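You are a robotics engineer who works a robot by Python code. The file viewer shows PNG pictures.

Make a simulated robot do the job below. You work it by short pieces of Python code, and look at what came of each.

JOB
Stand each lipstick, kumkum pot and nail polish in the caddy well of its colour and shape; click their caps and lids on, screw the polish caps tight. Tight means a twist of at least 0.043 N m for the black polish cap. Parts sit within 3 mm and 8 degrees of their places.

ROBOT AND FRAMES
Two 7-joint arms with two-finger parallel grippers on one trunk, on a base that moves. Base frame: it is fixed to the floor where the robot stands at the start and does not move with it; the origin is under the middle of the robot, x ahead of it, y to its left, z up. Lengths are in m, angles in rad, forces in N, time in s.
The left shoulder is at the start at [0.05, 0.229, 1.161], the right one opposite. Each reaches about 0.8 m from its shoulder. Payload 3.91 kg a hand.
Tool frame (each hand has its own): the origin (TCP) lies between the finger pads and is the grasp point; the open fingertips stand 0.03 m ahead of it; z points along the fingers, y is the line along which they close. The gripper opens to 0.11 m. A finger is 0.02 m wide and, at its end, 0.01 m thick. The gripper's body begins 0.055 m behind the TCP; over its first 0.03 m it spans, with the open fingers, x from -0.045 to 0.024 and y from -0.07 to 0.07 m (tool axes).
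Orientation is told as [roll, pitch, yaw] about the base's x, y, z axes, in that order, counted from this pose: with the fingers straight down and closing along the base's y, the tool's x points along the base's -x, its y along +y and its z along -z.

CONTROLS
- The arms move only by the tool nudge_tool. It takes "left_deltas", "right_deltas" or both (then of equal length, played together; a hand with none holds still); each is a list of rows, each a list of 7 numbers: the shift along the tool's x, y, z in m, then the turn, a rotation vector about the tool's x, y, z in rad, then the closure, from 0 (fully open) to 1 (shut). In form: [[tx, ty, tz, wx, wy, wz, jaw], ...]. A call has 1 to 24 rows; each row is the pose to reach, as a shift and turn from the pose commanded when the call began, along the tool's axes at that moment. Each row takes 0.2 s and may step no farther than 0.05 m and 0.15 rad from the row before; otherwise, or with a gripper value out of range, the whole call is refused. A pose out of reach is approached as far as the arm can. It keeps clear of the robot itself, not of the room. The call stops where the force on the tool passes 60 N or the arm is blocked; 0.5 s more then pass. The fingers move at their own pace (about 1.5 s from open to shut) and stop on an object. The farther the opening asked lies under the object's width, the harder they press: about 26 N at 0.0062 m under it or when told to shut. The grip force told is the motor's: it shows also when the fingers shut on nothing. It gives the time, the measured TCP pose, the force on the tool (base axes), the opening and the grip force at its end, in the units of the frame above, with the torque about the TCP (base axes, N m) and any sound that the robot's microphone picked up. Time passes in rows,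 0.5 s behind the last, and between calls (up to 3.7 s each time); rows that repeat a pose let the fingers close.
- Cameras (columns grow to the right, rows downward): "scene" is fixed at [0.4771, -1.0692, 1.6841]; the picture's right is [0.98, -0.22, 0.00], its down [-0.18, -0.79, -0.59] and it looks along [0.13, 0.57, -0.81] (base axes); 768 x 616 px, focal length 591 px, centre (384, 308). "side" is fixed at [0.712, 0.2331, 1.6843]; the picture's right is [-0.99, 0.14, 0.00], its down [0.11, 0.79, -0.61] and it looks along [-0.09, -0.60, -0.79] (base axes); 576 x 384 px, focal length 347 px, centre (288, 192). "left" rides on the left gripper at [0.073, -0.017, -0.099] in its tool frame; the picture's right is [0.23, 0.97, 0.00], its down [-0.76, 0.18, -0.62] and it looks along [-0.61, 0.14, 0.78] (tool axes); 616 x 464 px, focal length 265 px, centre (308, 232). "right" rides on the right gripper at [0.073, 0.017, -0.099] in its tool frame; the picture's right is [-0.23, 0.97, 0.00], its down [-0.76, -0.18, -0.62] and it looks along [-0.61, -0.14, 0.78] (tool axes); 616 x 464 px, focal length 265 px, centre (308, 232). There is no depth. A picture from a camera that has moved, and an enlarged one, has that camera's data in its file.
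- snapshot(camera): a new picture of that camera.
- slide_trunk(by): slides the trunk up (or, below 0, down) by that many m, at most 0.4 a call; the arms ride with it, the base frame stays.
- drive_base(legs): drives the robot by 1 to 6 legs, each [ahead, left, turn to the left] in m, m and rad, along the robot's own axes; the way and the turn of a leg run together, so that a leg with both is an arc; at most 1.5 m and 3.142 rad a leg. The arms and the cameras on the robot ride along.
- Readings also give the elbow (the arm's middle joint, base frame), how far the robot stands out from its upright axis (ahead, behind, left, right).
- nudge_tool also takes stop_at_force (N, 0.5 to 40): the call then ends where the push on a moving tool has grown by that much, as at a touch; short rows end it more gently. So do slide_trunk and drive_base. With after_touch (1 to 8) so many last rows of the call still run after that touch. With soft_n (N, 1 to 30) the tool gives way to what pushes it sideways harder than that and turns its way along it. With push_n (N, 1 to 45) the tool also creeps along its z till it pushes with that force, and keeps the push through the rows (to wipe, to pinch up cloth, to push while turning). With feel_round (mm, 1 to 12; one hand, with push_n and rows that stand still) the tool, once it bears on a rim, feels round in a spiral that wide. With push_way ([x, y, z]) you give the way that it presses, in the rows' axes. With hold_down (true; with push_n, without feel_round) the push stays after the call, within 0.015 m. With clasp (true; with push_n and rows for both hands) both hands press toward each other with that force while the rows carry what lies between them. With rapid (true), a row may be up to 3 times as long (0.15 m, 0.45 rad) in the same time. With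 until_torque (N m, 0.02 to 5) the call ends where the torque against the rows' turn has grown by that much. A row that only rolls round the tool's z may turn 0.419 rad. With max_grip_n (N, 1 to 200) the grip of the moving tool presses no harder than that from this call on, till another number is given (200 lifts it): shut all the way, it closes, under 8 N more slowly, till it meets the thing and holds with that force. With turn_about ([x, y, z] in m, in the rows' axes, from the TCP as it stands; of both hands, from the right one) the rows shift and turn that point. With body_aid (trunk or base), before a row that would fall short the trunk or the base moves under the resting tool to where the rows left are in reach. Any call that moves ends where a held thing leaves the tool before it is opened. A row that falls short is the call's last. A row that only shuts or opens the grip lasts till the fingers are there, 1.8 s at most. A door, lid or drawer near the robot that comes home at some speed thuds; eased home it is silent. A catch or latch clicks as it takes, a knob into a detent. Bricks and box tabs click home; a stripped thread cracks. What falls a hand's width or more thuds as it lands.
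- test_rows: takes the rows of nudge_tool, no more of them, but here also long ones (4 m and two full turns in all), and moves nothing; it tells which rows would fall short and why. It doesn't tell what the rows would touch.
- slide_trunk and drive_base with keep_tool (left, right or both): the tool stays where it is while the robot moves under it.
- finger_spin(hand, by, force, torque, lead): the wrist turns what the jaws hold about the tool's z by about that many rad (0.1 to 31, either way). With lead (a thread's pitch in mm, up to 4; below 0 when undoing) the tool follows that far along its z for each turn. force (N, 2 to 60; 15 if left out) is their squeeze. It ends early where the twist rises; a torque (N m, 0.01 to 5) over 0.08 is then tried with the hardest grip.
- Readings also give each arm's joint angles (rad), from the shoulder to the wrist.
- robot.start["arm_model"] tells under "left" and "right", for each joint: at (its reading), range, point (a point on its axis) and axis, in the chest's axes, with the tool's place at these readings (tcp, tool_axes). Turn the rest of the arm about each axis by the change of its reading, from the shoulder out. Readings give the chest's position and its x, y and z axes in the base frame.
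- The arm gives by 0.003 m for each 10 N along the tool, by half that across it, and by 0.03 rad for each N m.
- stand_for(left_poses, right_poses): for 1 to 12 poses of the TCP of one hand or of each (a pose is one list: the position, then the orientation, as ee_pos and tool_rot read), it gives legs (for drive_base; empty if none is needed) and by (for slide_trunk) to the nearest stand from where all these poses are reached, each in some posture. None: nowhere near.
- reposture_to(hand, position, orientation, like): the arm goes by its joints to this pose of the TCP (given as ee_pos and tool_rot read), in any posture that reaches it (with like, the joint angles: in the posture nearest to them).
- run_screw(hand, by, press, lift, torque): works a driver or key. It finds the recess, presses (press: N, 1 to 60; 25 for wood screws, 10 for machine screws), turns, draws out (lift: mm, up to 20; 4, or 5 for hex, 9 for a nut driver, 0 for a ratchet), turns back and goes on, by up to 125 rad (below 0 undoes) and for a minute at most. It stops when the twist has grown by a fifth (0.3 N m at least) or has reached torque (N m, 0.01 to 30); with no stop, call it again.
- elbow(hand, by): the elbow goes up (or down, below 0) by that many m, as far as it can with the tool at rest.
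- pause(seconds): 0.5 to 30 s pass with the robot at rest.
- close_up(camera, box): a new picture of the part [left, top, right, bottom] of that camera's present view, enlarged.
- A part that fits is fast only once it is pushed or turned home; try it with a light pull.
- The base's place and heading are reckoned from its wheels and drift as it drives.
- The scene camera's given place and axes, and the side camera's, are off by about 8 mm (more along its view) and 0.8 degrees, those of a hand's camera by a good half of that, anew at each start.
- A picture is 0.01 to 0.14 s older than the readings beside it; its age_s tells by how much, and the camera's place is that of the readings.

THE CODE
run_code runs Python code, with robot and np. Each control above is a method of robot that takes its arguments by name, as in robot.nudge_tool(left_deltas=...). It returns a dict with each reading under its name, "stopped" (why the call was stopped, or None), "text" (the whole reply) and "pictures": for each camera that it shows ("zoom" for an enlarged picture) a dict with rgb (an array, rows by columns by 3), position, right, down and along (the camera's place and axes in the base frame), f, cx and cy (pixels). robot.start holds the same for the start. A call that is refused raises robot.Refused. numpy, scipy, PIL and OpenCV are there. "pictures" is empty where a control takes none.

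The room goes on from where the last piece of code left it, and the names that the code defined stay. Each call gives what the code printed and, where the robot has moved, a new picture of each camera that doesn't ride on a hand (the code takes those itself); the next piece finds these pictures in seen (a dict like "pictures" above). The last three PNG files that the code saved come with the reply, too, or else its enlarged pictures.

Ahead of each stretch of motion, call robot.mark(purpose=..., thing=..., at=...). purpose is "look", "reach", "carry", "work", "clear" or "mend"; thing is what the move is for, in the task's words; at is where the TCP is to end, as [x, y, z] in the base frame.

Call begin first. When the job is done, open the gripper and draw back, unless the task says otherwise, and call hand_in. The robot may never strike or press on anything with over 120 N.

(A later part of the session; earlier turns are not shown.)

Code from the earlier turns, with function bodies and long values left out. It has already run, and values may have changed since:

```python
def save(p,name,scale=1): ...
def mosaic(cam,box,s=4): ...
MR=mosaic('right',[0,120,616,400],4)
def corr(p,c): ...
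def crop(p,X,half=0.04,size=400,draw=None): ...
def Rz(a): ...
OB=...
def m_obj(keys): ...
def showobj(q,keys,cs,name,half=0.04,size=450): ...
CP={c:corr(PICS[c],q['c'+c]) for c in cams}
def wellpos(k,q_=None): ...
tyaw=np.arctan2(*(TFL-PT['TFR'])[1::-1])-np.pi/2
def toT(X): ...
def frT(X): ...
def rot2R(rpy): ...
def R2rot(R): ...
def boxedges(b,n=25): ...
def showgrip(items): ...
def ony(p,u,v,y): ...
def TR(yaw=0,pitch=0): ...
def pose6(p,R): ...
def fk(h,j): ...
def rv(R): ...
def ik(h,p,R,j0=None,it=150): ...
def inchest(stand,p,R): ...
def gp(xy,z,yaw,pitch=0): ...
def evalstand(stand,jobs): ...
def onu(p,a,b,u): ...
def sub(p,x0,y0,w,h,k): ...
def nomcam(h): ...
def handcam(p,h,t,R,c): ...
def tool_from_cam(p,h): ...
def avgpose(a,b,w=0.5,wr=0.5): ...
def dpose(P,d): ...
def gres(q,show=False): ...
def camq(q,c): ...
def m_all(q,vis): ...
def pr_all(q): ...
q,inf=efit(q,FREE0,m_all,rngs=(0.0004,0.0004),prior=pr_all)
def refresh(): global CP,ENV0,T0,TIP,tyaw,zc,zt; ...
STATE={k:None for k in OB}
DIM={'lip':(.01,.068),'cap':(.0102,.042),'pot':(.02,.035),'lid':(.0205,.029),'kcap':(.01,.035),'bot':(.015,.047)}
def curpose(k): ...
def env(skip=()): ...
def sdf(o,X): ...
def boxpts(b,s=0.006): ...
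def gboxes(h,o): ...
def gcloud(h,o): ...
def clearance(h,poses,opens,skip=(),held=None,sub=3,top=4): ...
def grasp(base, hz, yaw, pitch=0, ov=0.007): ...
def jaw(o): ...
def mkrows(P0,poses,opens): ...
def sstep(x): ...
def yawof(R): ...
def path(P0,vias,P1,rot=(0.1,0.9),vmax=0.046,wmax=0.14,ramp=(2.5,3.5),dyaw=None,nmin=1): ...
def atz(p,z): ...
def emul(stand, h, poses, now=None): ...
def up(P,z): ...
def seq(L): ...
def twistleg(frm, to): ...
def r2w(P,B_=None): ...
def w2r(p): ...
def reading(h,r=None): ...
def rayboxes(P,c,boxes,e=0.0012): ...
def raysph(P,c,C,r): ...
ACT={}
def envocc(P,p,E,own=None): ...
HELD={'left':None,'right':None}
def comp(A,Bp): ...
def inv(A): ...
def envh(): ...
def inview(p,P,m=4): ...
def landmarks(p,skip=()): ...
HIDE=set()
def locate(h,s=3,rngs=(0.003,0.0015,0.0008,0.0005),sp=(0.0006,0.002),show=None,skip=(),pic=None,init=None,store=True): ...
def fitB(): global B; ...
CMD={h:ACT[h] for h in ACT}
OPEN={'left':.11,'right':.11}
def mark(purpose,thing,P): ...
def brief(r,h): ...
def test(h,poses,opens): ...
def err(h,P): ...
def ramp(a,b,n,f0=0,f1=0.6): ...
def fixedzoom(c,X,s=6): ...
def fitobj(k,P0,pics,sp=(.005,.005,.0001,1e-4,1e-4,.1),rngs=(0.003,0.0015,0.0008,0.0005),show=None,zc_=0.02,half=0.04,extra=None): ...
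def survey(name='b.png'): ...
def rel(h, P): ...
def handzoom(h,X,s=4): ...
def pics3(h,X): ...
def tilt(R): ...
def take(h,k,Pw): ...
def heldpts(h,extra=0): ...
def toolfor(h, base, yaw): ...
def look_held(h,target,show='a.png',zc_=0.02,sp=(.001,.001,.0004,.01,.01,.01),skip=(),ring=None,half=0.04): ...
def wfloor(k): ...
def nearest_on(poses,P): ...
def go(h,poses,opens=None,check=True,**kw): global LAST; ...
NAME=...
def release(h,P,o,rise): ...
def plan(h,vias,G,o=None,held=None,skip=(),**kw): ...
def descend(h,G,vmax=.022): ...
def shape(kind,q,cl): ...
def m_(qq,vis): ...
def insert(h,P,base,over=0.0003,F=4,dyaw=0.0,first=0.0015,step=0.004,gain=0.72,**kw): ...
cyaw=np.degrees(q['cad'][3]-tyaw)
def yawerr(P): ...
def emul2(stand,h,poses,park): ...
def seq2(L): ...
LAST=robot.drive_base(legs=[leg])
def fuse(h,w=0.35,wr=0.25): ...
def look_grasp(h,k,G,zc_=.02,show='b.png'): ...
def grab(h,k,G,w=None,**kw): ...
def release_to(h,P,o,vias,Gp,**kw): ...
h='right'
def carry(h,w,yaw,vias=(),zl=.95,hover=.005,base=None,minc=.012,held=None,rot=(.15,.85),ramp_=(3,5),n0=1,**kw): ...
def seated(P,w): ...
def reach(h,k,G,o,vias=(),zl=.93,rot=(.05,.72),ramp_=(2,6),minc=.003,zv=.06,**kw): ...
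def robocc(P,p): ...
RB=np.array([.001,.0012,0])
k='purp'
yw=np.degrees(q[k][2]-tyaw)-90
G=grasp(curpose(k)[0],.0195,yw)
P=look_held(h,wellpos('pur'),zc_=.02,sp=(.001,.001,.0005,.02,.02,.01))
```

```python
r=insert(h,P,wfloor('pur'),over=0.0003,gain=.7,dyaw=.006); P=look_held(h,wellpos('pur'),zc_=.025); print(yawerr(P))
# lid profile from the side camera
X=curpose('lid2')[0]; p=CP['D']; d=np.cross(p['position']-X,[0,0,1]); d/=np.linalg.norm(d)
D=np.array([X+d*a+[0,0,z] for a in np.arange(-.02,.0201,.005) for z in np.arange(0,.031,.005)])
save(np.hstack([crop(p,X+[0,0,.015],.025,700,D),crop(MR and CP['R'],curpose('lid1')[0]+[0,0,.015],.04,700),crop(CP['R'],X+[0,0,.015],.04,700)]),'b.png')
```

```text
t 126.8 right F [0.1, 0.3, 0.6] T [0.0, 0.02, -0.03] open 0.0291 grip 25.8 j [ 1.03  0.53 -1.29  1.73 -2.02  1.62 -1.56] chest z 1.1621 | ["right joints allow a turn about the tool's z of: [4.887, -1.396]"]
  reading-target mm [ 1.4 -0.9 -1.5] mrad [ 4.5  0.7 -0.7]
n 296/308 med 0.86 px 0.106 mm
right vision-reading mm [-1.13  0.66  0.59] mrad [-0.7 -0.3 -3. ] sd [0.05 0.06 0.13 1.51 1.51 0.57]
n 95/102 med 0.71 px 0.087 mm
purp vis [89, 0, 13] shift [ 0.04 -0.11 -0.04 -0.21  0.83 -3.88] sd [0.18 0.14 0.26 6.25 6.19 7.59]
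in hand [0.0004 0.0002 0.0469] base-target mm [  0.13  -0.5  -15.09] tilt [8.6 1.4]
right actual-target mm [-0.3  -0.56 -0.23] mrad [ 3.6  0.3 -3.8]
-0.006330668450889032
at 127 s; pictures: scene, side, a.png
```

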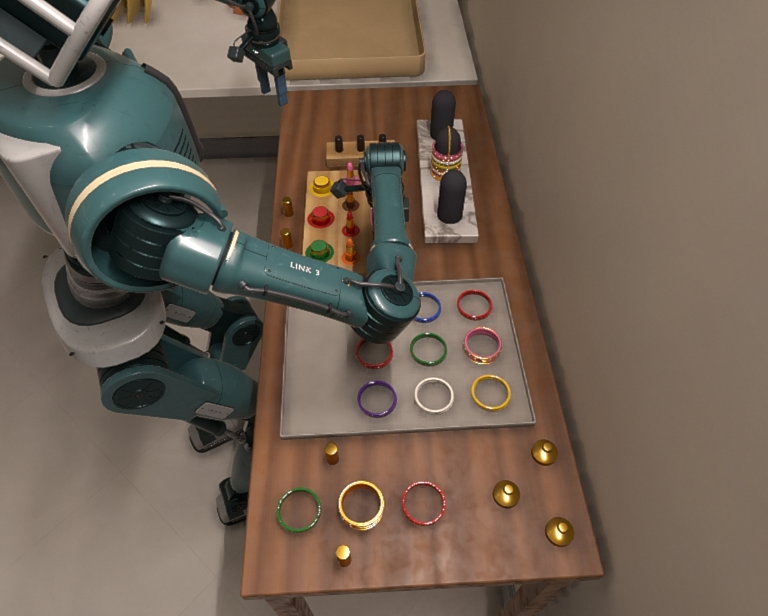

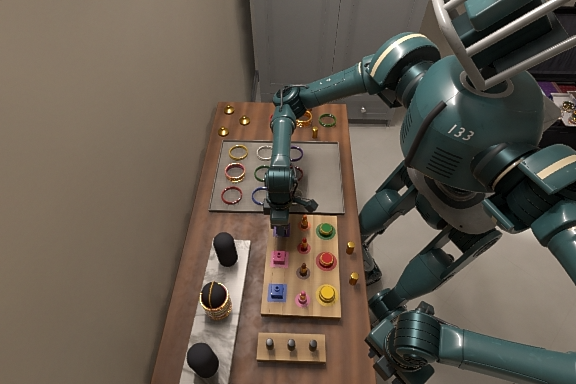

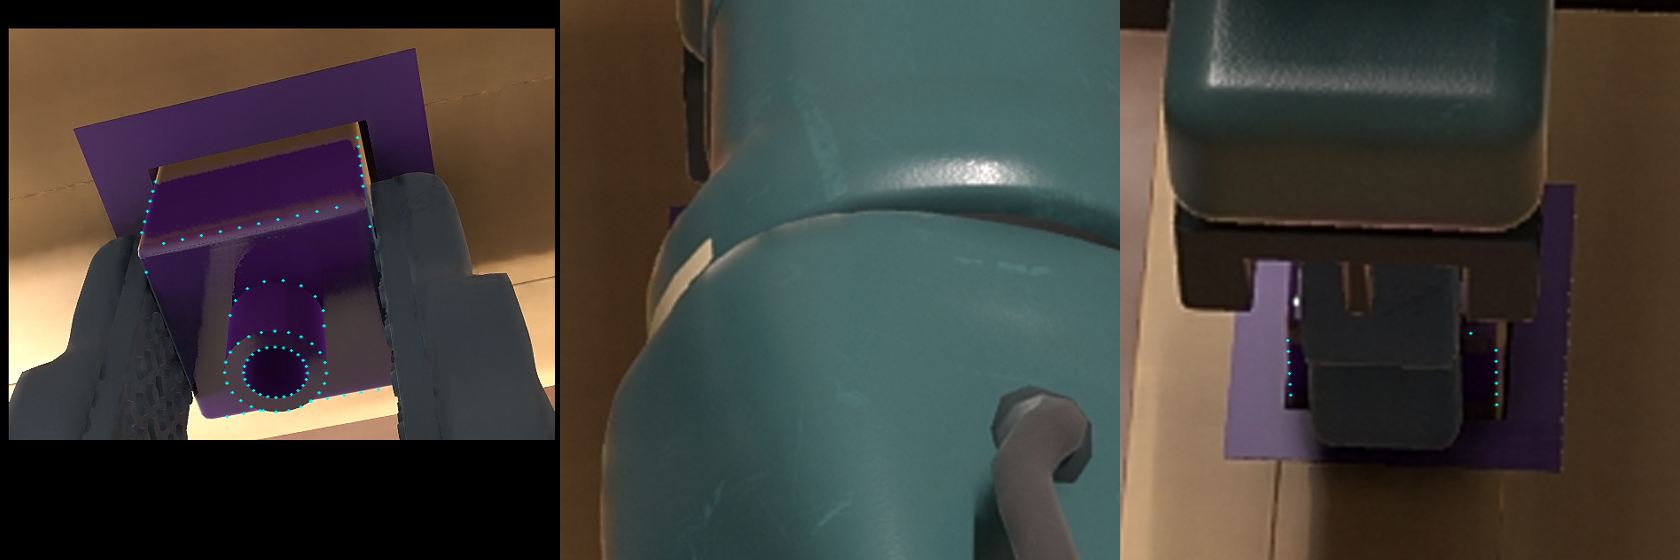

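```python
release(h,seated(P,'pur'),.046,.045)
_env0=env
def env(skip=()):
    E=_env0(skip)
    for k in('lid1','lid2','lid3'):
        if k in E: E[k]=('lid',E[k][1])
    return E
_sdf0=sdf
def sdf(o,X):
    if o[0]=='lid':
        z=o[1][2]; return np.minimum.reduce([_sdf0(('cyl',o[1],r,z+hh),X) for r,hh in((.0205,.011),(.016,.013),(.011,.0155),(.0075,.029))])
    return _sdf0(o,X)
k='lid2'; G=grasp(curpose(k)[0],.0183,-25)
reach(h,k,(G[0]-RB*.8+[0,0,.0003],G[1]),.034,[frT([.27,.52,.92]),frT([.37,.22,.91])],zl=.89,zv=.035,ramp_=(2,4.5),minc=.002); Pn=look_grasp(h,k,G,.015)
WELL={'gpot':'g','rpot':'r','ypot':'y','lo':'lo','lr':'lr','lb':'lb','lp':'lp','purp':'pur','pink':'pink','blue':'blue'}
def cadpics():
    return [corr(mosaic('scene',[285,110,411,300],6),q['cS']),corr(mosaic('side',[255,200,349,360],6),q['cD'])]
def refit(keys,pp,name='a.png',sp=(.001,.001,.001,.01,.01,.02)):
    D=[]
    for kk in keys:
        Pk=fitobj(kk,curpose(kk),pp,sp=sp,rngs=(.0008,.0005,.0004),zc_=.03)
        if kk in WELL: print('    off well mm',((Pk[0]-wellpos(WELL[kk]))*1000).round(2),'tilt',tilt(Pk[1]))
        STATE[kk]=Pk
    save(np.hstack([crop(p,np.r_[q['cad'][:2],.83],.15,900,landmarks(p)[0][::2]) for p in pp]),name)
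pp=cadpics(); refit(list(WELL),pp,sp=(.001,.001,.001,.002,.002,.02))
```

```text
t 128.5 right F [0.2, 0.4, 0.0] T [-0.04, 0.0, -0.03] open 0.0465 grip 0.0 j [ 1.1   0.54 -1.25  1.79 -1.95  1.71 -1.53] chest z 1.1621 | ["right joints allow a turn about the tool's z of: [4.712, -1.396]"]
  reading-target mm [ 0.5 -0.9  0.8] mrad [ 4.1 -1.2 -0.7]
16 [(0.0056, 'lid2', 'tip1', 16.0), (0.0186, 'table', 'tip1', 16.0), (0.0195, 'purp', 'tip-1', 0.0), (0.0475, 'lo', 'tip-1', 0.0), (0.0486, 'lid1', 'tip1', 16.0)]
t 132.0 right F [-0.5, -0.7, -0.2] T [0.0, -0.01, -0.02] open 0.0352 grip 0.0 j [ 0.76  1.43 -1.11  1.22 -1.54  1.2  -2.49] chest z 1.1621 | ["right joints allow a turn about the tool's z of: [5.411, -0.524]"]
  reading-target mm [ 0.4 -0.4 -0.9] mrad [-1.3  0.1 -0.1]
n 260/269 med 0.40 px 0.083 mm
right vision-reading mm [ 0.4   2.04 -0.06] mrad [ 1.4 -1.1  0.2] sd [0.07 0.09 0.14 1.2  1.5  0.8 ]
right actual-target mm [-1.25  0.69 -0.68] mrad [ 2.1 -2.1 -0.3]
n 159/164 med 0.41 px 0.086 mm
lid2 vis [95, 0, 69] shift [ 0.02 -0.02  0.01 -0.08 -0.07 -0.  ] sd [0.06 0.07 0.09 0.98 0.98 0.1 ]
n 230/236 med 0.17 px 0.070 mm
gpot vis [116, 120] shift [-0.02 -0.11 -0.15  0.15 -0.   -0.  ] sd [0.08 0.11 0.13 1.97 1.97 0.1 ]
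    off well mm [ -0.21   0.02 -14.99] tilt [ 0.2 -0. ]
n 232/245 med 0.15 px 0.062 mm
rpot vis [116, 129] shift [-0.01 -0.08 -0.09  0.06  0.03 -0.  ] sd [0.09 0.1  0.13 1.97 1.97 0.1 ]
    off well mm [  0.     0.18 -14.99] tilt [0.1 0. ]
n 233/244 med 0.17 px 0.068 mm
ypot vis [114, 130] shift [ 0.05  0.16 -0.08  0.06  0.04 -0.  ] sd [0.09 0.11 0.13 1.97 1.97 0.1 ]
    off well mm [  0.17  -0.11 -14.98] tilt [0.1 0. ]
n 160/169 med 0.29 px 0.113 mm
lo vis [85, 84] shift [ 0.35 -0.46 -0.09  0.04  0.09 -0.  ] sd [0.09 0.18 0.23 1.99 1.95 0.1 ]
    off well mm [ -0.02   0.21 -14.99] tilt [0.  0.1]
n 164/169 med 0.26 px 0.106 mm
lr vis [85, 84] shift [-0.15 -0.44 -0.12 -0.01  0.01  0.  ] sd [0.09 0.19 0.22 1.99 1.95 0.1 ]
    off well mm [ -0.2   -0.7  -15.02] tilt [-0.  0.]
n 164/169 med 0.26 px 0.097 mm
lb vis [85, 84] shift [-0.09 -0.18 -0.1   0.02  0.1  -0.  ] sd [0.09 0.18 0.21 1.99 1.96 0.1 ]
    off well mm [ -0.43  -0.47 -15.  ] tilt [0.  0.1]
n 165/169 med 0.26 px 0.100 mm
lp vis [85, 84] shift [-0.05 -0.04 -0.05  0.02  0.21  0.  ] sd [0.09 0.18 0.22 1.99 1.95 0.1 ]
    off well mm [  0.33  -0.4  -14.95] tilt [0.  0.2]
n 225/226 med 0.30 px 0.130 mm
purp vis [111, 115] shift [ 0.15 -0.22 -0.03  0.01  0.09  1.04] sd [0.09 0.13 0.16 1.98 1.95 9.36]
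    off well mm [  0.27  -0.72 -14.93] tilt [0.  0.1]
n 225/226 med 0.25 px 0.101 mm
pink vis [111, 115] shift [ 0.07  0.19 -0.08  0.07  0.18 -9.14] sd [0.09 0.13 0.15 1.98 1.95 9.69]
    off well mm [  0.76   0.32 -14.98] tilt [0.1 0.2]
n 224/226 med 0.23 px 0.092 mm
blue vis [111, 115] shift [-0.12 -0.34 -0.05 -0.16 -0.12  5.4 ] sd [0.09 0.13 0.15 1.98 1.95 8.81]
    off well mm [ -0.33  -0.23 -14.95] tilt [-0.2 -0.1]
at 132 s; pictures: scene, side, b.png, a.png
```

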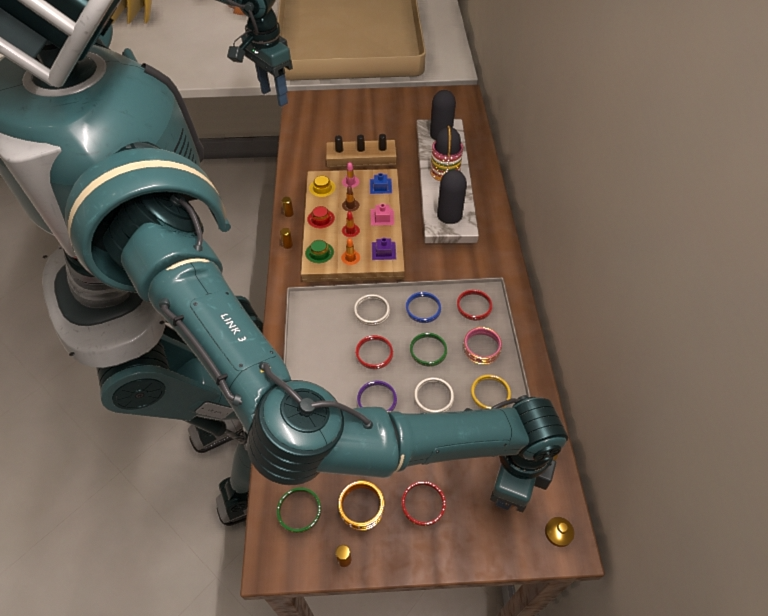

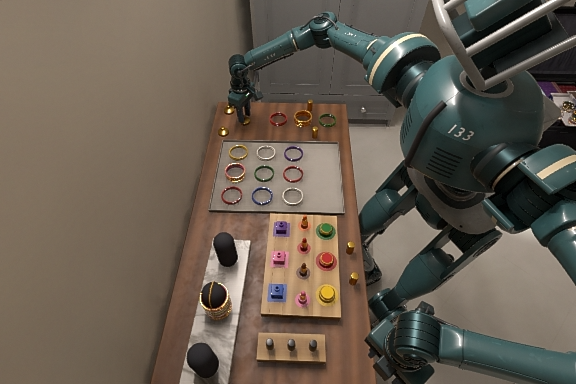

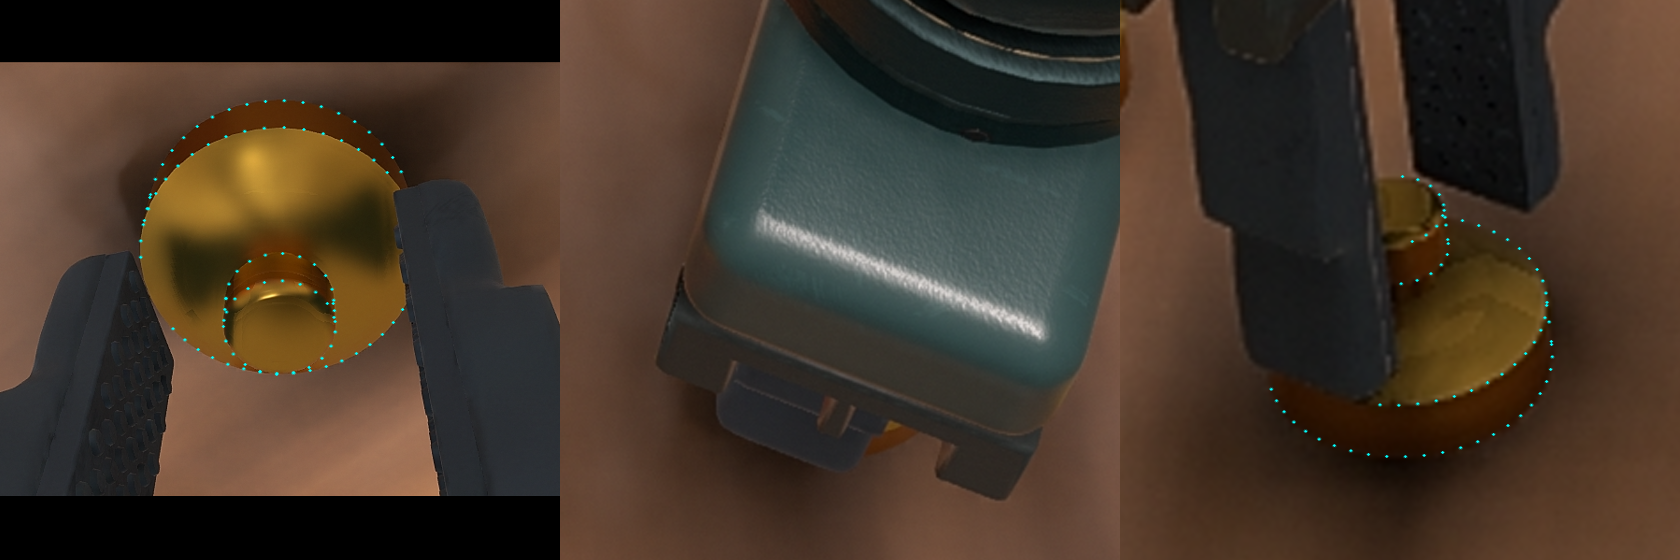

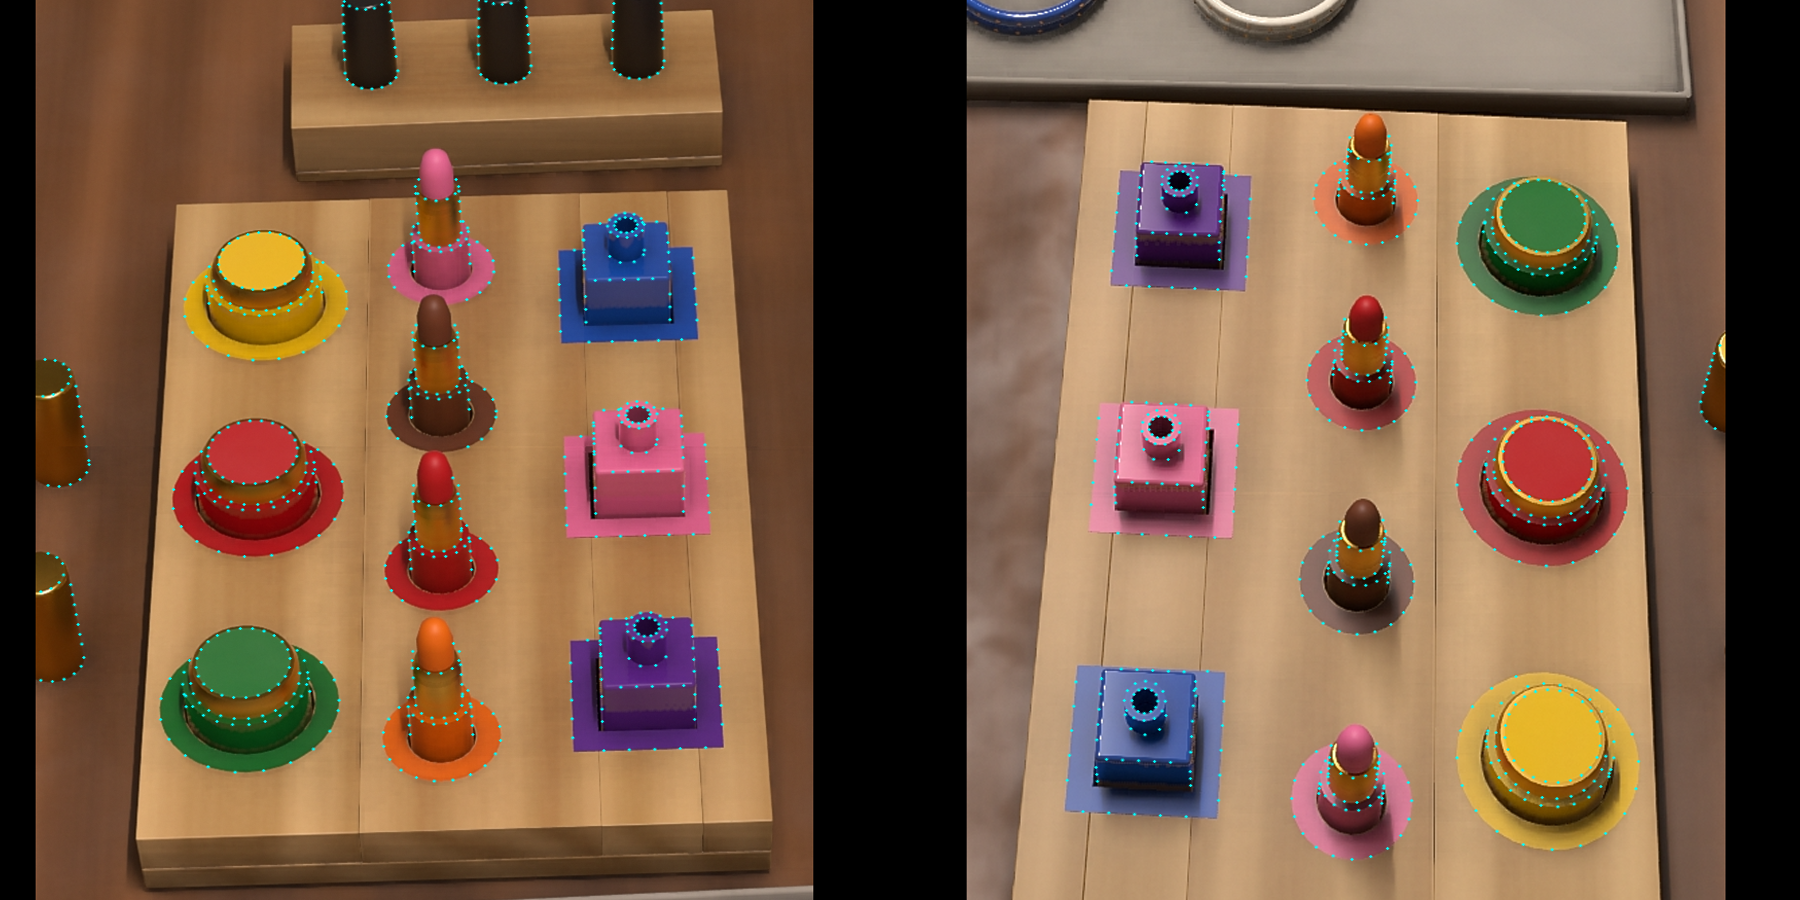

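```python
for kk in WELL: STATE[kk]=(STATE[kk][0],Rz(np.arctan2(STATE[kk][1][1,0],STATE[kk][1][0,0])))
def wfloor(k): return wellpos(k)-[0,0,0.015]
def grab(h,k,G,w=None,tol=(.0015,.0008,.001),**kw):
    d=G[0]-ACT[h][0]; A=ACT[h]; w=w or (DIM[OB[k]][0]*2 if OB[k]!='lid' else .015)
    if np.any(np.abs(G[1].T@d)>tol):
        d=d*.85; Gc=(CMD[h][0]+d,CMD[h][1]); go(h,[Gc,Gc],[min(OPEN[h]-.0035,w+.011),0.0],**kw); A=(A[0]+d,A[1])
    else: go(h,[CMD[h]],0.0,**kw)
    ACT[h]=A; assert abs(LAST[h+'_opening']-(w-.0015))<.003 and LAST[h+'_grasp_force']>5
    take(h,k,curpose(k)); p,R=HELD[h][1]; p[1]=0; HELD[h]=(k,(p,R))
def envh():
    E=env()
    for h,v in HELD.items():
        if v:
            p,R=comp(ACT[h],v[1]); kd=OB[v[0]]; r,hh=DIM[kd]
            E[v[0]]=('box',p+[0,0,hh/2],np.arctan2(R[1,0],R[0,0]),[r,r,hh/2]) if kd=='bot' else ('cyl2',p,r,.011 if kd=='lid' else hh)
    return E
_sdf1=sdf
def sdf(o,X):
    if o[0]=='cyl2':
        d=np.c_[np.linalg.norm(X[:,:2]-o[1][:2],axis=1)-o[2],np.abs(X[:,2]-o[1][2]-o[3]/2)-o[3]/2]; return np.linalg.norm(np.maximum(d,0),axis=1)+np.minimum(d.max(1),0)
    return _sdf1(o,X)
grab(h,k,up(G,-.0005),tol=(.001,.0008,.001))
b='gpot'; top=curpose(b)[0]+[0,0,.0348]
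carry(h,None,-25,[frT([.32,.28,.925]),frT([.16,.50,.935])],zl=.93,base=top,n0=1); P=look_held(h,top,zc_=.012,sp=(.001,.001,.0005,.02,.02,.01))
```

```text
t 132.7 right F [-0.4, 0.3, 0.3] T [0.0, 0.0, 0.0] open 0.0136 grip 25.8 j [ 0.76  1.43 -1.11  1.21 -1.55  1.21 -2.5 ] chest z 1.1621 | ["right joints allow a turn about the tool's z of: [5.411, -0.524]"]
  reading-target mm [-0.5  0.1 -1.1] mrad [-0.2 -1.8 -2.1]
19 [(0.0048, 'gpot', 'held', 19.0), (0.0248, 'caddy', 'held', 19.0), (0.0286, 'lo', 'held', 14.7), (0.0484, 'lid3', 'held', 0.0), (0.05, 'lr', 'fing1', 19.0)]
t 136.8 right F [0.4, 0.5, -0.4] T [-0.02, 0.01, -0.01] open 0.0136 grip 26.0 j [ 1.16  0.46 -1.49  2.1  -1.94  1.66 -0.64] chest z 1.1621 | ["right joints allow a turn about the tool's z of: [3.84, -2.443]"]
  reading-target mm [ 0.6 -0.1 -0.8] mrad [-4.   1.4 -0.1]
n 642/651 med 0.33 px 0.064 mm
right vision-reading mm [-0.95  0.04 -0.35] mrad [ 0.6 -1.5 -0.7] sd [0.06 0.08 0.13 1.01 0.84 0.36]
n 131/134 med 0.36 px 0.096 mm
lid2 vis [71, 0, 63] shift [-0.94  0.58 -0.13  2.03 -0.61  0.  ] sd [0.09 0.11 0.27 8.68 7.66 0.1 ]
in hand [ 0.0009 -0.      0.0449] base-target mm [-1.09  0.68  5.11] tilt [-0.2 -1.2]
right actual-target mm [-0.18  0.18  0.23] mrad [-2.3 -0.6 -0.5]
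at 137 s; pictures: scene, side, a.png
```

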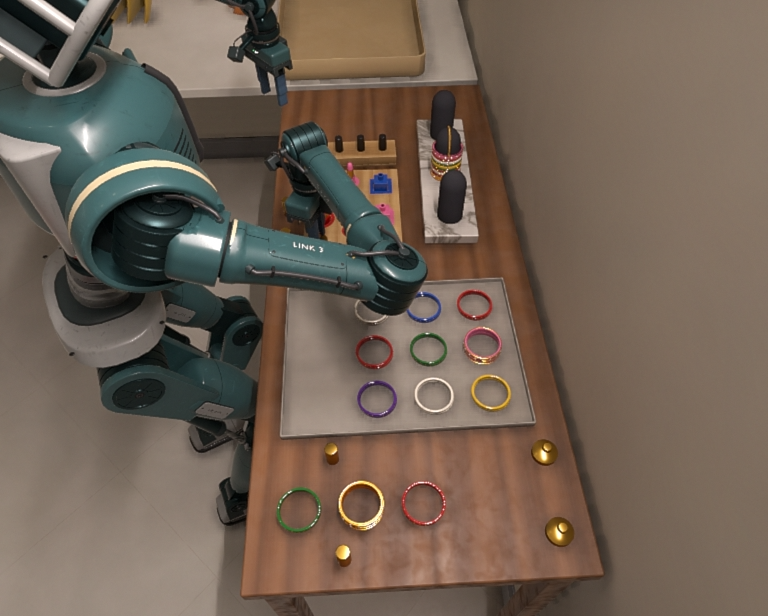

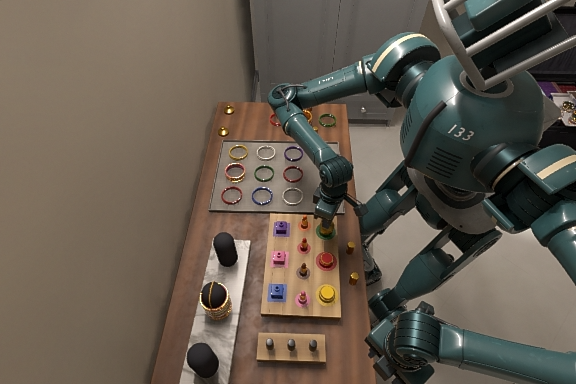

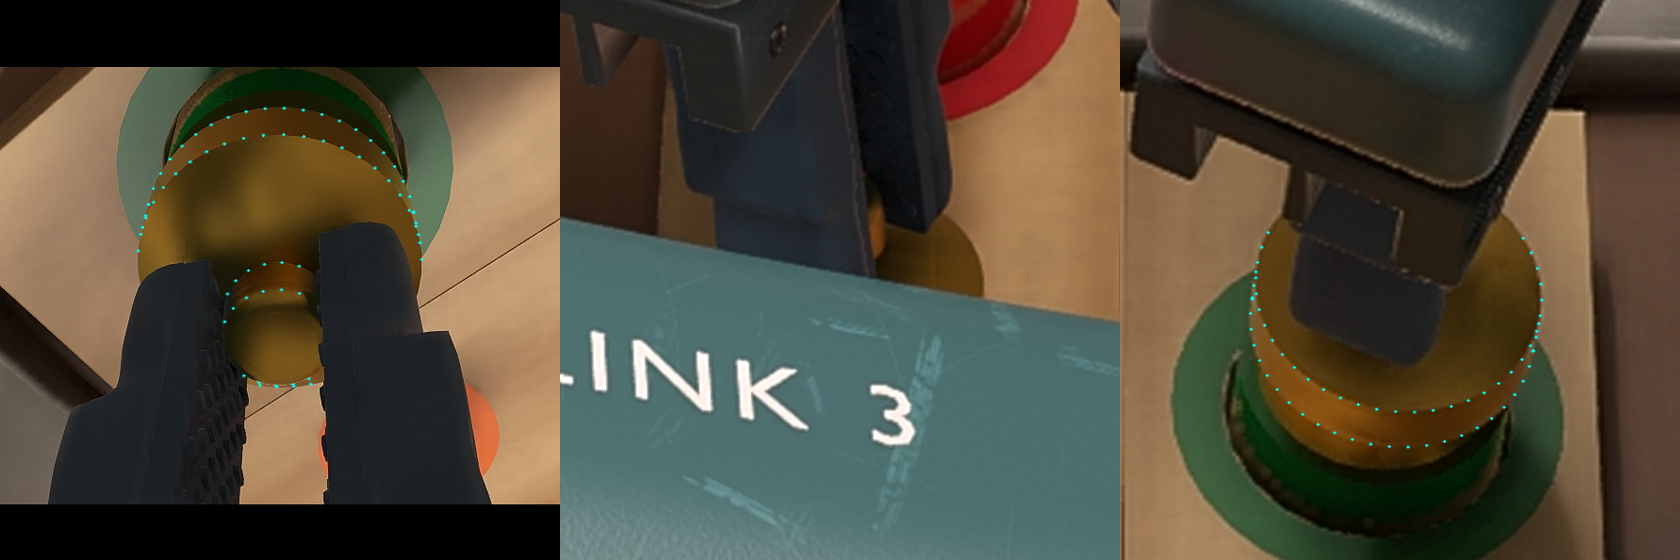

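```python
def press(h,P,seat,over=0.006,F=16,gain=.85,step=.004,lead=.0015):
    d=np.asarray(seat)-P[0]; dz=d[2]; m=np.linalg.norm(d[:2]); g=1-(1-gain)*min(m,.001)/max(m,1e-9)
    n=int(np.ceil((-dz-lead-.0025-.002)/step)); zs=np.r_[-lead,np.linspace(-lead-.0025,dz+.002,n+1),np.arange(dz,dz-over-1e-6,-.0015)]
    mark('work',NAME[HELD[h][0]],(CMD[h][0]+d,CMD[h][1]))
    return go(h,[(CMD[h][0]+[g*d[0],g*d[1],z],CMD[h][1]) for z in zs],stop_at_force=F)
seat=curpose(b)[0]+[0,0,.0276]
r=press(h,P,seat); P=look_held(h,seat,zc_=.012,sp=(.001,.001,.001,.02,.02,.01),skip=(b,))
```

```text
t 138.8 right F [0.0, -2.4, 14.6] T [-0.1, 0.07, 0.0] open 0.0136 grip 26.2 j [ 1.14  0.46 -1.51  2.09 -1.98  1.64 -0.66] chest z 1.1613 | ["right joints allow a turn about the tool's z of: [3.84, -2.443]", 'heard: snap']
  reading-target mm [ 0.2 -1.2  7.1] mrad [-2.3  0.2 -0.1]
n 543/550 med 0.29 px 0.052 mm
right vision-reading mm [-0.2   0.45 -0.73] mrad [-0.4 -0.8 -0.8] sd [0.06 0.07 0.14 1.01 0.87 0.38]
n 103/106 med 0.37 px 0.103 mm
lid2 vis [53, 0, 53] shift [-0.04 -0.03  0.05 -5.2  -1.64 -0.  ] sd [ 0.11  0.14  0.31 10.05  9.39  0.1 ]
in hand [ 0.0009 -0.0001  0.0449] base-target mm [ 0.16 -0.45  0.27] tilt [-4.  -4.6]
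right actual-target mm [ 0.05 -0.33  6.45] mrad [-0.8 -2.3  0.4]
at 139 s; pictures: scene, side, a.png
```

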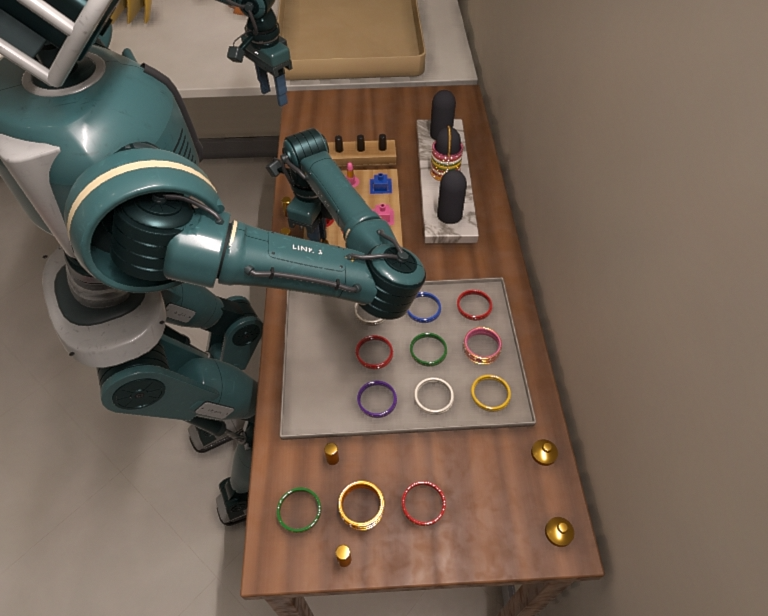

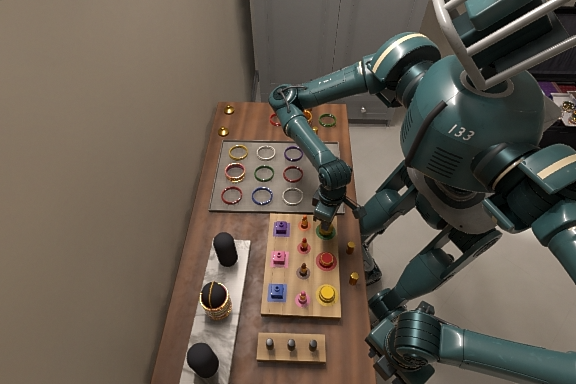

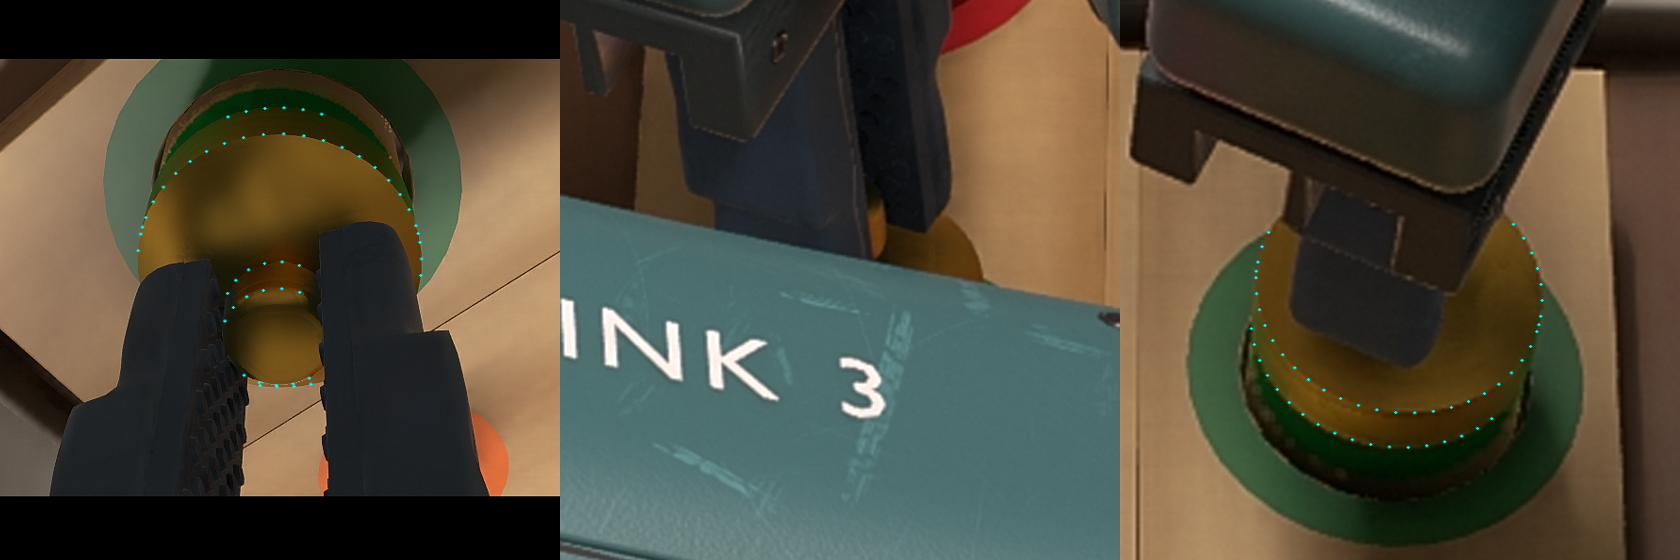

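```python
def pull(h,lift=.003):
    z0=ACT[h][0][2]; T=(atz(CMD[h][0],z0+lift),CMD[h][1]); mark('work',NAME[HELD[h][0]],T)
    go(h,[(atz(CMD[h][0],z0),CMD[h][1]),T]); return z0
z0=pull(h); P=look_held(h,seat,zc_=.012,sp=(.001,.001,.001,.02,.02,.01),skip=(b,))
```

```text
t 139.5 right F [-0.6, -0.5, -1.3] T [-0.01, -0.01, 0.0] open 0.0136 grip 25.7 j [ 1.15  0.46 -1.51  2.09 -1.96  1.65 -0.65] chest z 1.162 | ["right joints allow a turn about the tool's z of: [3.84, -2.443]"]
  reading-target mm [-0.3 -1.9 -1.4] mrad [-4.   1.4 -2.1]
n 545/550 med 0.30 px 0.056 mm
right vision-reading mm [0.   1.35 0.18] mrad [ 1.3 -0.1 -0.1] sd [0.06 0.07 0.14 1.01 0.91 0.38]
n 100/103 med 0.34 px 0.085 mm
lid2 vis [57, 0, 46] shift [ 0.01 -0.    0.31  0.81  1.37 -0.  ] sd [0.1  0.14 0.3  9.97 8.69 0.1 ]
in hand [ 0.0009 -0.0001  0.0446] base-target mm [-0.17 -0.84  2.95] tilt [-5.  -1.4]
right actual-target mm [-0.19 -0.64 -0.63] mrad [-2.6 -0.5 -0.5]
at 140 s; pictures: scene, side, a.png
```

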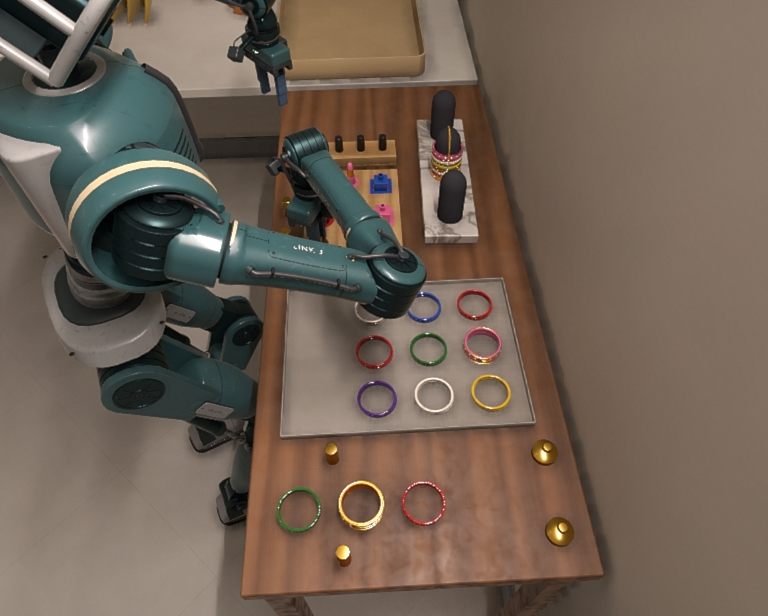

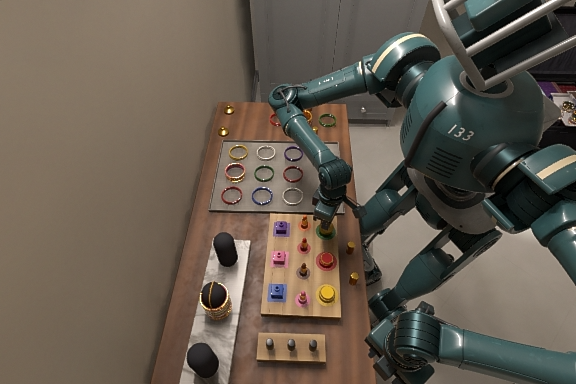

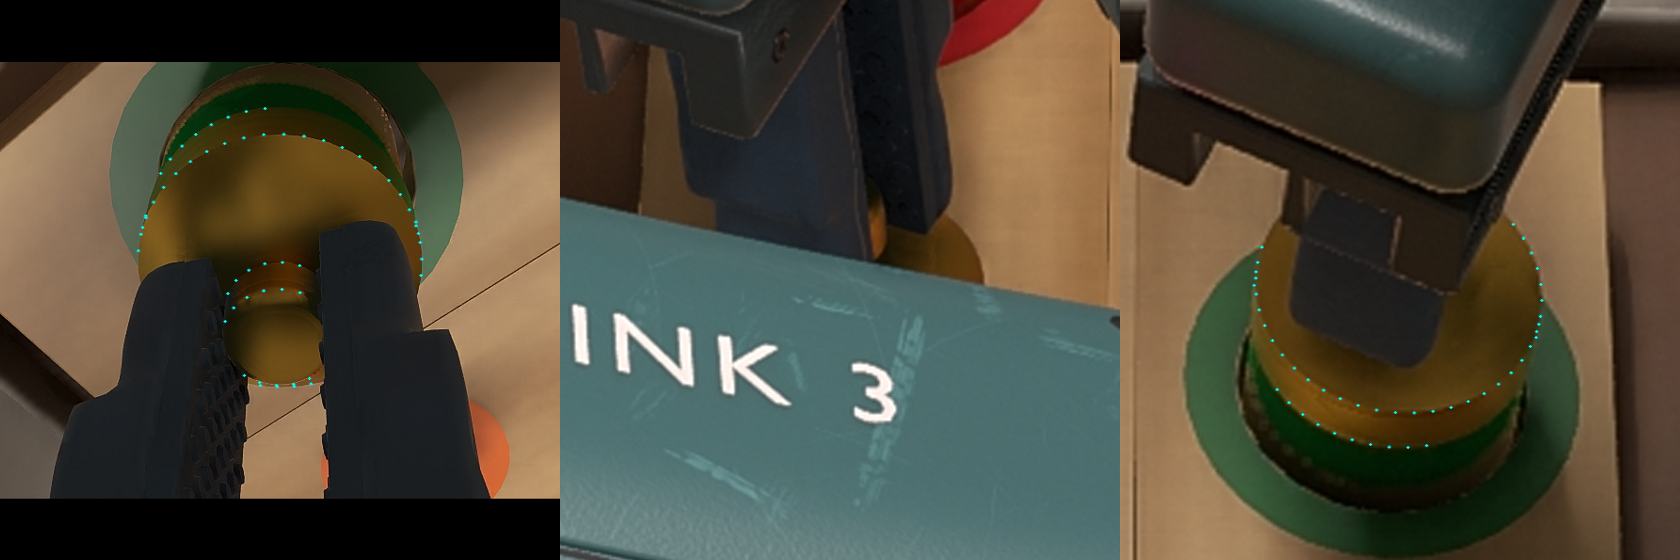

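```python
def setdown(h,P,seat,b,o,rise,vias=None,Gp=None,**kw):
    k=HELD[h][0]; dz=seat[2]-P[0][2]-.0002; c=np.r_[(wellpos(WELL[b])-P[0])[:2]*.4,0]
    D1=(CMD[h][0]+c*.8+[0,0,dz*.8],CMD[h][1]); D=(CMD[h][0]+c+[0,0,dz],CMD[h][1])
    STATE[k]=(atz(P[0]+c,seat[2]),np.eye(3)); STATE[b]=(atz(P[0]+c,STATE[b][0][2]),STATE[b][1]); HELD[h]=None; HIDE.add(b)
    U=up(D,rise) if Gp is None else Gp
    ps=[D1,D,D]+(path(D,[],U,ramp=(2,1.5),vmax=.035) if Gp is None else path(D,vias,U,**kw))
    if Gp is not None: c_=clearance(h,ps[2:],o); print(c_); assert c_[0][0]>.001
    mark('clear',NAME[k],U); return go(h,ps,[0,0]+[o]*(len(ps)-2))
setdown(h,P,seat+[0,0,.0003],b,.032,.035)
k='lid1'; G=grasp(curpose(k)[0],.0172,-20,7,ov=.006)
reach(h,k,(G[0]-RB*[0,1,0]+[0,0,.0003],G[1]),None,[frT([.17,.52,.935]),frT([.41,.25,.91])],zl=.89,zv=.035,ramp_=(2,5),minc=.002); Pn=look_grasp(h,k,G,.015)
```

```text
t 141.4 right F [0.1, 0.3, 0.2] T [0.0, 0.0, 0.0] open 0.0318 grip 0.1 j [ 1.2   0.46 -1.45  2.13 -1.88  1.7  -0.63] chest z 1.1621 | ["right joints allow a turn about the tool's z of: [3.665, -2.443]"]
  reading-target mm [ 0.1 -2.   0.2] mrad [-2.4  0.2 -2.1]
17 [(0.0046, 'lid1', 'tip1', 17.0), (0.0174, 'table', 'tip1', 17.0), (0.0217, 'tray', 'tip1', 17.0), (0.0221, 'wall', 'conn', 17.0), (0.0251, 'lid2', 'tip-1', 0.0)]
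t 145.2 right F [-0.8, 0.2, -1.0] T [0.0, 0.0, 0.02] open 0.0318 grip 0.0 j [ 1.08  1.22 -1.35  1.08 -1.68  1.18 -2.47] chest z 1.1621 | ["right joints allow a turn about the tool's z of: [5.411, -0.524]"]
  reading-target mm [ 0.3 -1.2 -1.2] mrad [ 2.6  2.6 -0.3]
n 200/202 med 0.37 px 0.076 mm
right vision-reading mm [0.1  1.45 0.76] mrad [-0.3  0.3  0. ] sd [0.12 0.09 0.2  1.34 1.8  0.87]
right actual-target mm [ 0.38 -0.6  -0.01] mrad [2.4 2.8 0.3]
n 178/180 med 0.29 px 0.081 mm
lid1 vis [93, 14, 73] shift [ 0.01 -0.04 -0.02 -0.06 -0.05 -0.  ] sd [0.07 0.07 0.09 0.98 0.98 0.1 ]
at 145 s; pictures: scene, side, b.png
```

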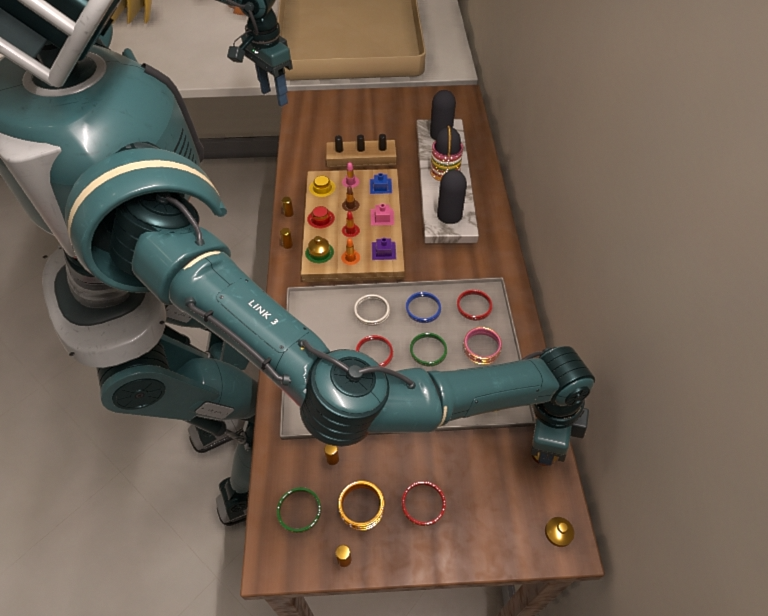

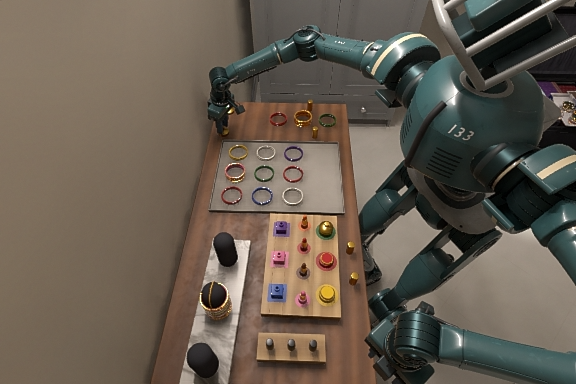

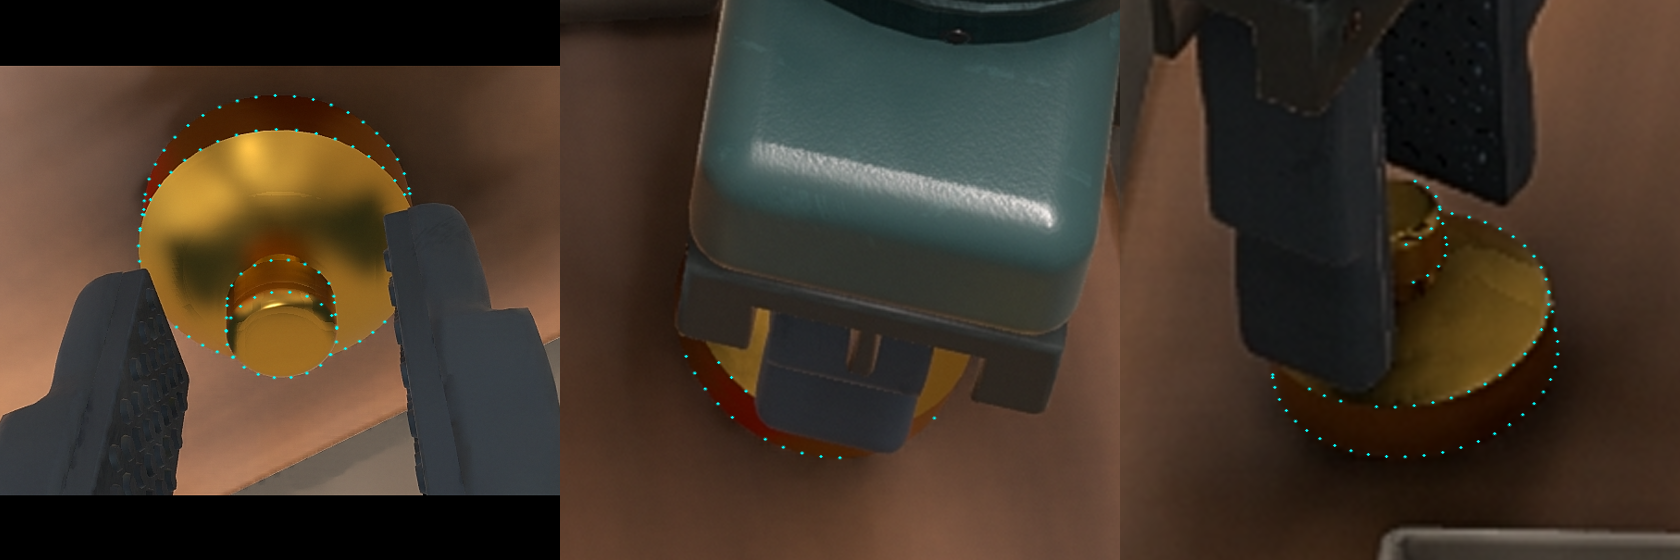

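```python
def refit1(kk,sp=(.001,.001,.001,.003,.003,.02)):
    X=curpose(kk)[0]+[0,0,.015]; STATE[kk]=fitobj(kk,curpose(kk),[fixedzoom('S',X),fixedzoom('D',X)],sp=sp,rngs=(.0008,.0005,.0004),zc_=.015); return STATE[kk]
print((refit1('lid2')[0]-wfloor('g'))*1000)
grab(h,k,G)
b='ypot'; top=curpose(b)[0]+[0,0,.0348]
carry(h,None,-15,[frT([.38,.31,.93]),frT([.12,.62,.95])],zl=.935,base=top,n0=1); P=look_held(h,top,zc_=.012,sp=(.001,.001,.0005,.02,.02,.01))
```

```text
n 205/208 med 0.40 px 0.159 mm
lid2 vis [102, 106] shift [ 0.13 -0.23  0.08  0.08 -0.01  0.  ] sd [0.1  0.13 0.16 2.88 2.87 0.1 ]
[-0.1021 -0.7201 27.9971]
t 145.9 right F [0.4, 0.1, 0.4] T [0.03, -0.02, 0.0] open 0.0132 grip 25.8 j [ 1.08  1.22 -1.35  1.08 -1.68  1.18 -2.47] chest z 1.1621 | ["right joints allow a turn about the tool's z of: [5.411, -0.524]"]
  reading-target mm [ 0.3 -1.2 -1.1] mrad [ 2.6  2.6 -0.3]
22 [(0.0048, 'ypot', 'held', 22.0), (0.0221, 'wall', 'conn', 2.0), (0.0248, 'caddy', 'held', 22.0), (0.0289, 'tray', 'held', 0.0), (0.0336, 'lp', 'held', 22.0)]
t 150.8 right F [0.7, -0.3, 0.2] T [0.01, -0.01, 0.01] open 0.0132 grip 25.9 j [ 1.34 -0.16 -1.62  1.32 -1.88  1.57 -0.93] chest z 1.1623 | ["right joints allow a turn about the tool's z of: [4.189, -2.094]"]
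  reading-target mm [ 0.2  0.3 -0.5] mrad [ 1.1  1.6 -1.5]
n 1036/1056 med 0.32 px 0.074 mm
right vision-reading mm [ 0.62 -1.11  0.78] mrad [-0.8 -0.4 -0.3] sd [0.06 0.05 0.05 0.38 0.62 0.25]
n 97/101 med 0.37 px 0.049 mm
lid1 vis [72, 0, 29] shift [ 0.02 -0.1  -0.24  0.44  6.4  -0.  ] sd [0.12 0.11 0.3  9.87 9.42 0.1 ]
in hand [ 0.0034 -0.0001  0.0453] base-target mm [ 0.66 -1.21  5.19] tilt [1.  6.6]
right actual-target mm [ 0.73 -1.14  0.43] mrad [ 0.6  0.2 -0.7]
at 151 s; pictures: scene, side, a.png
```

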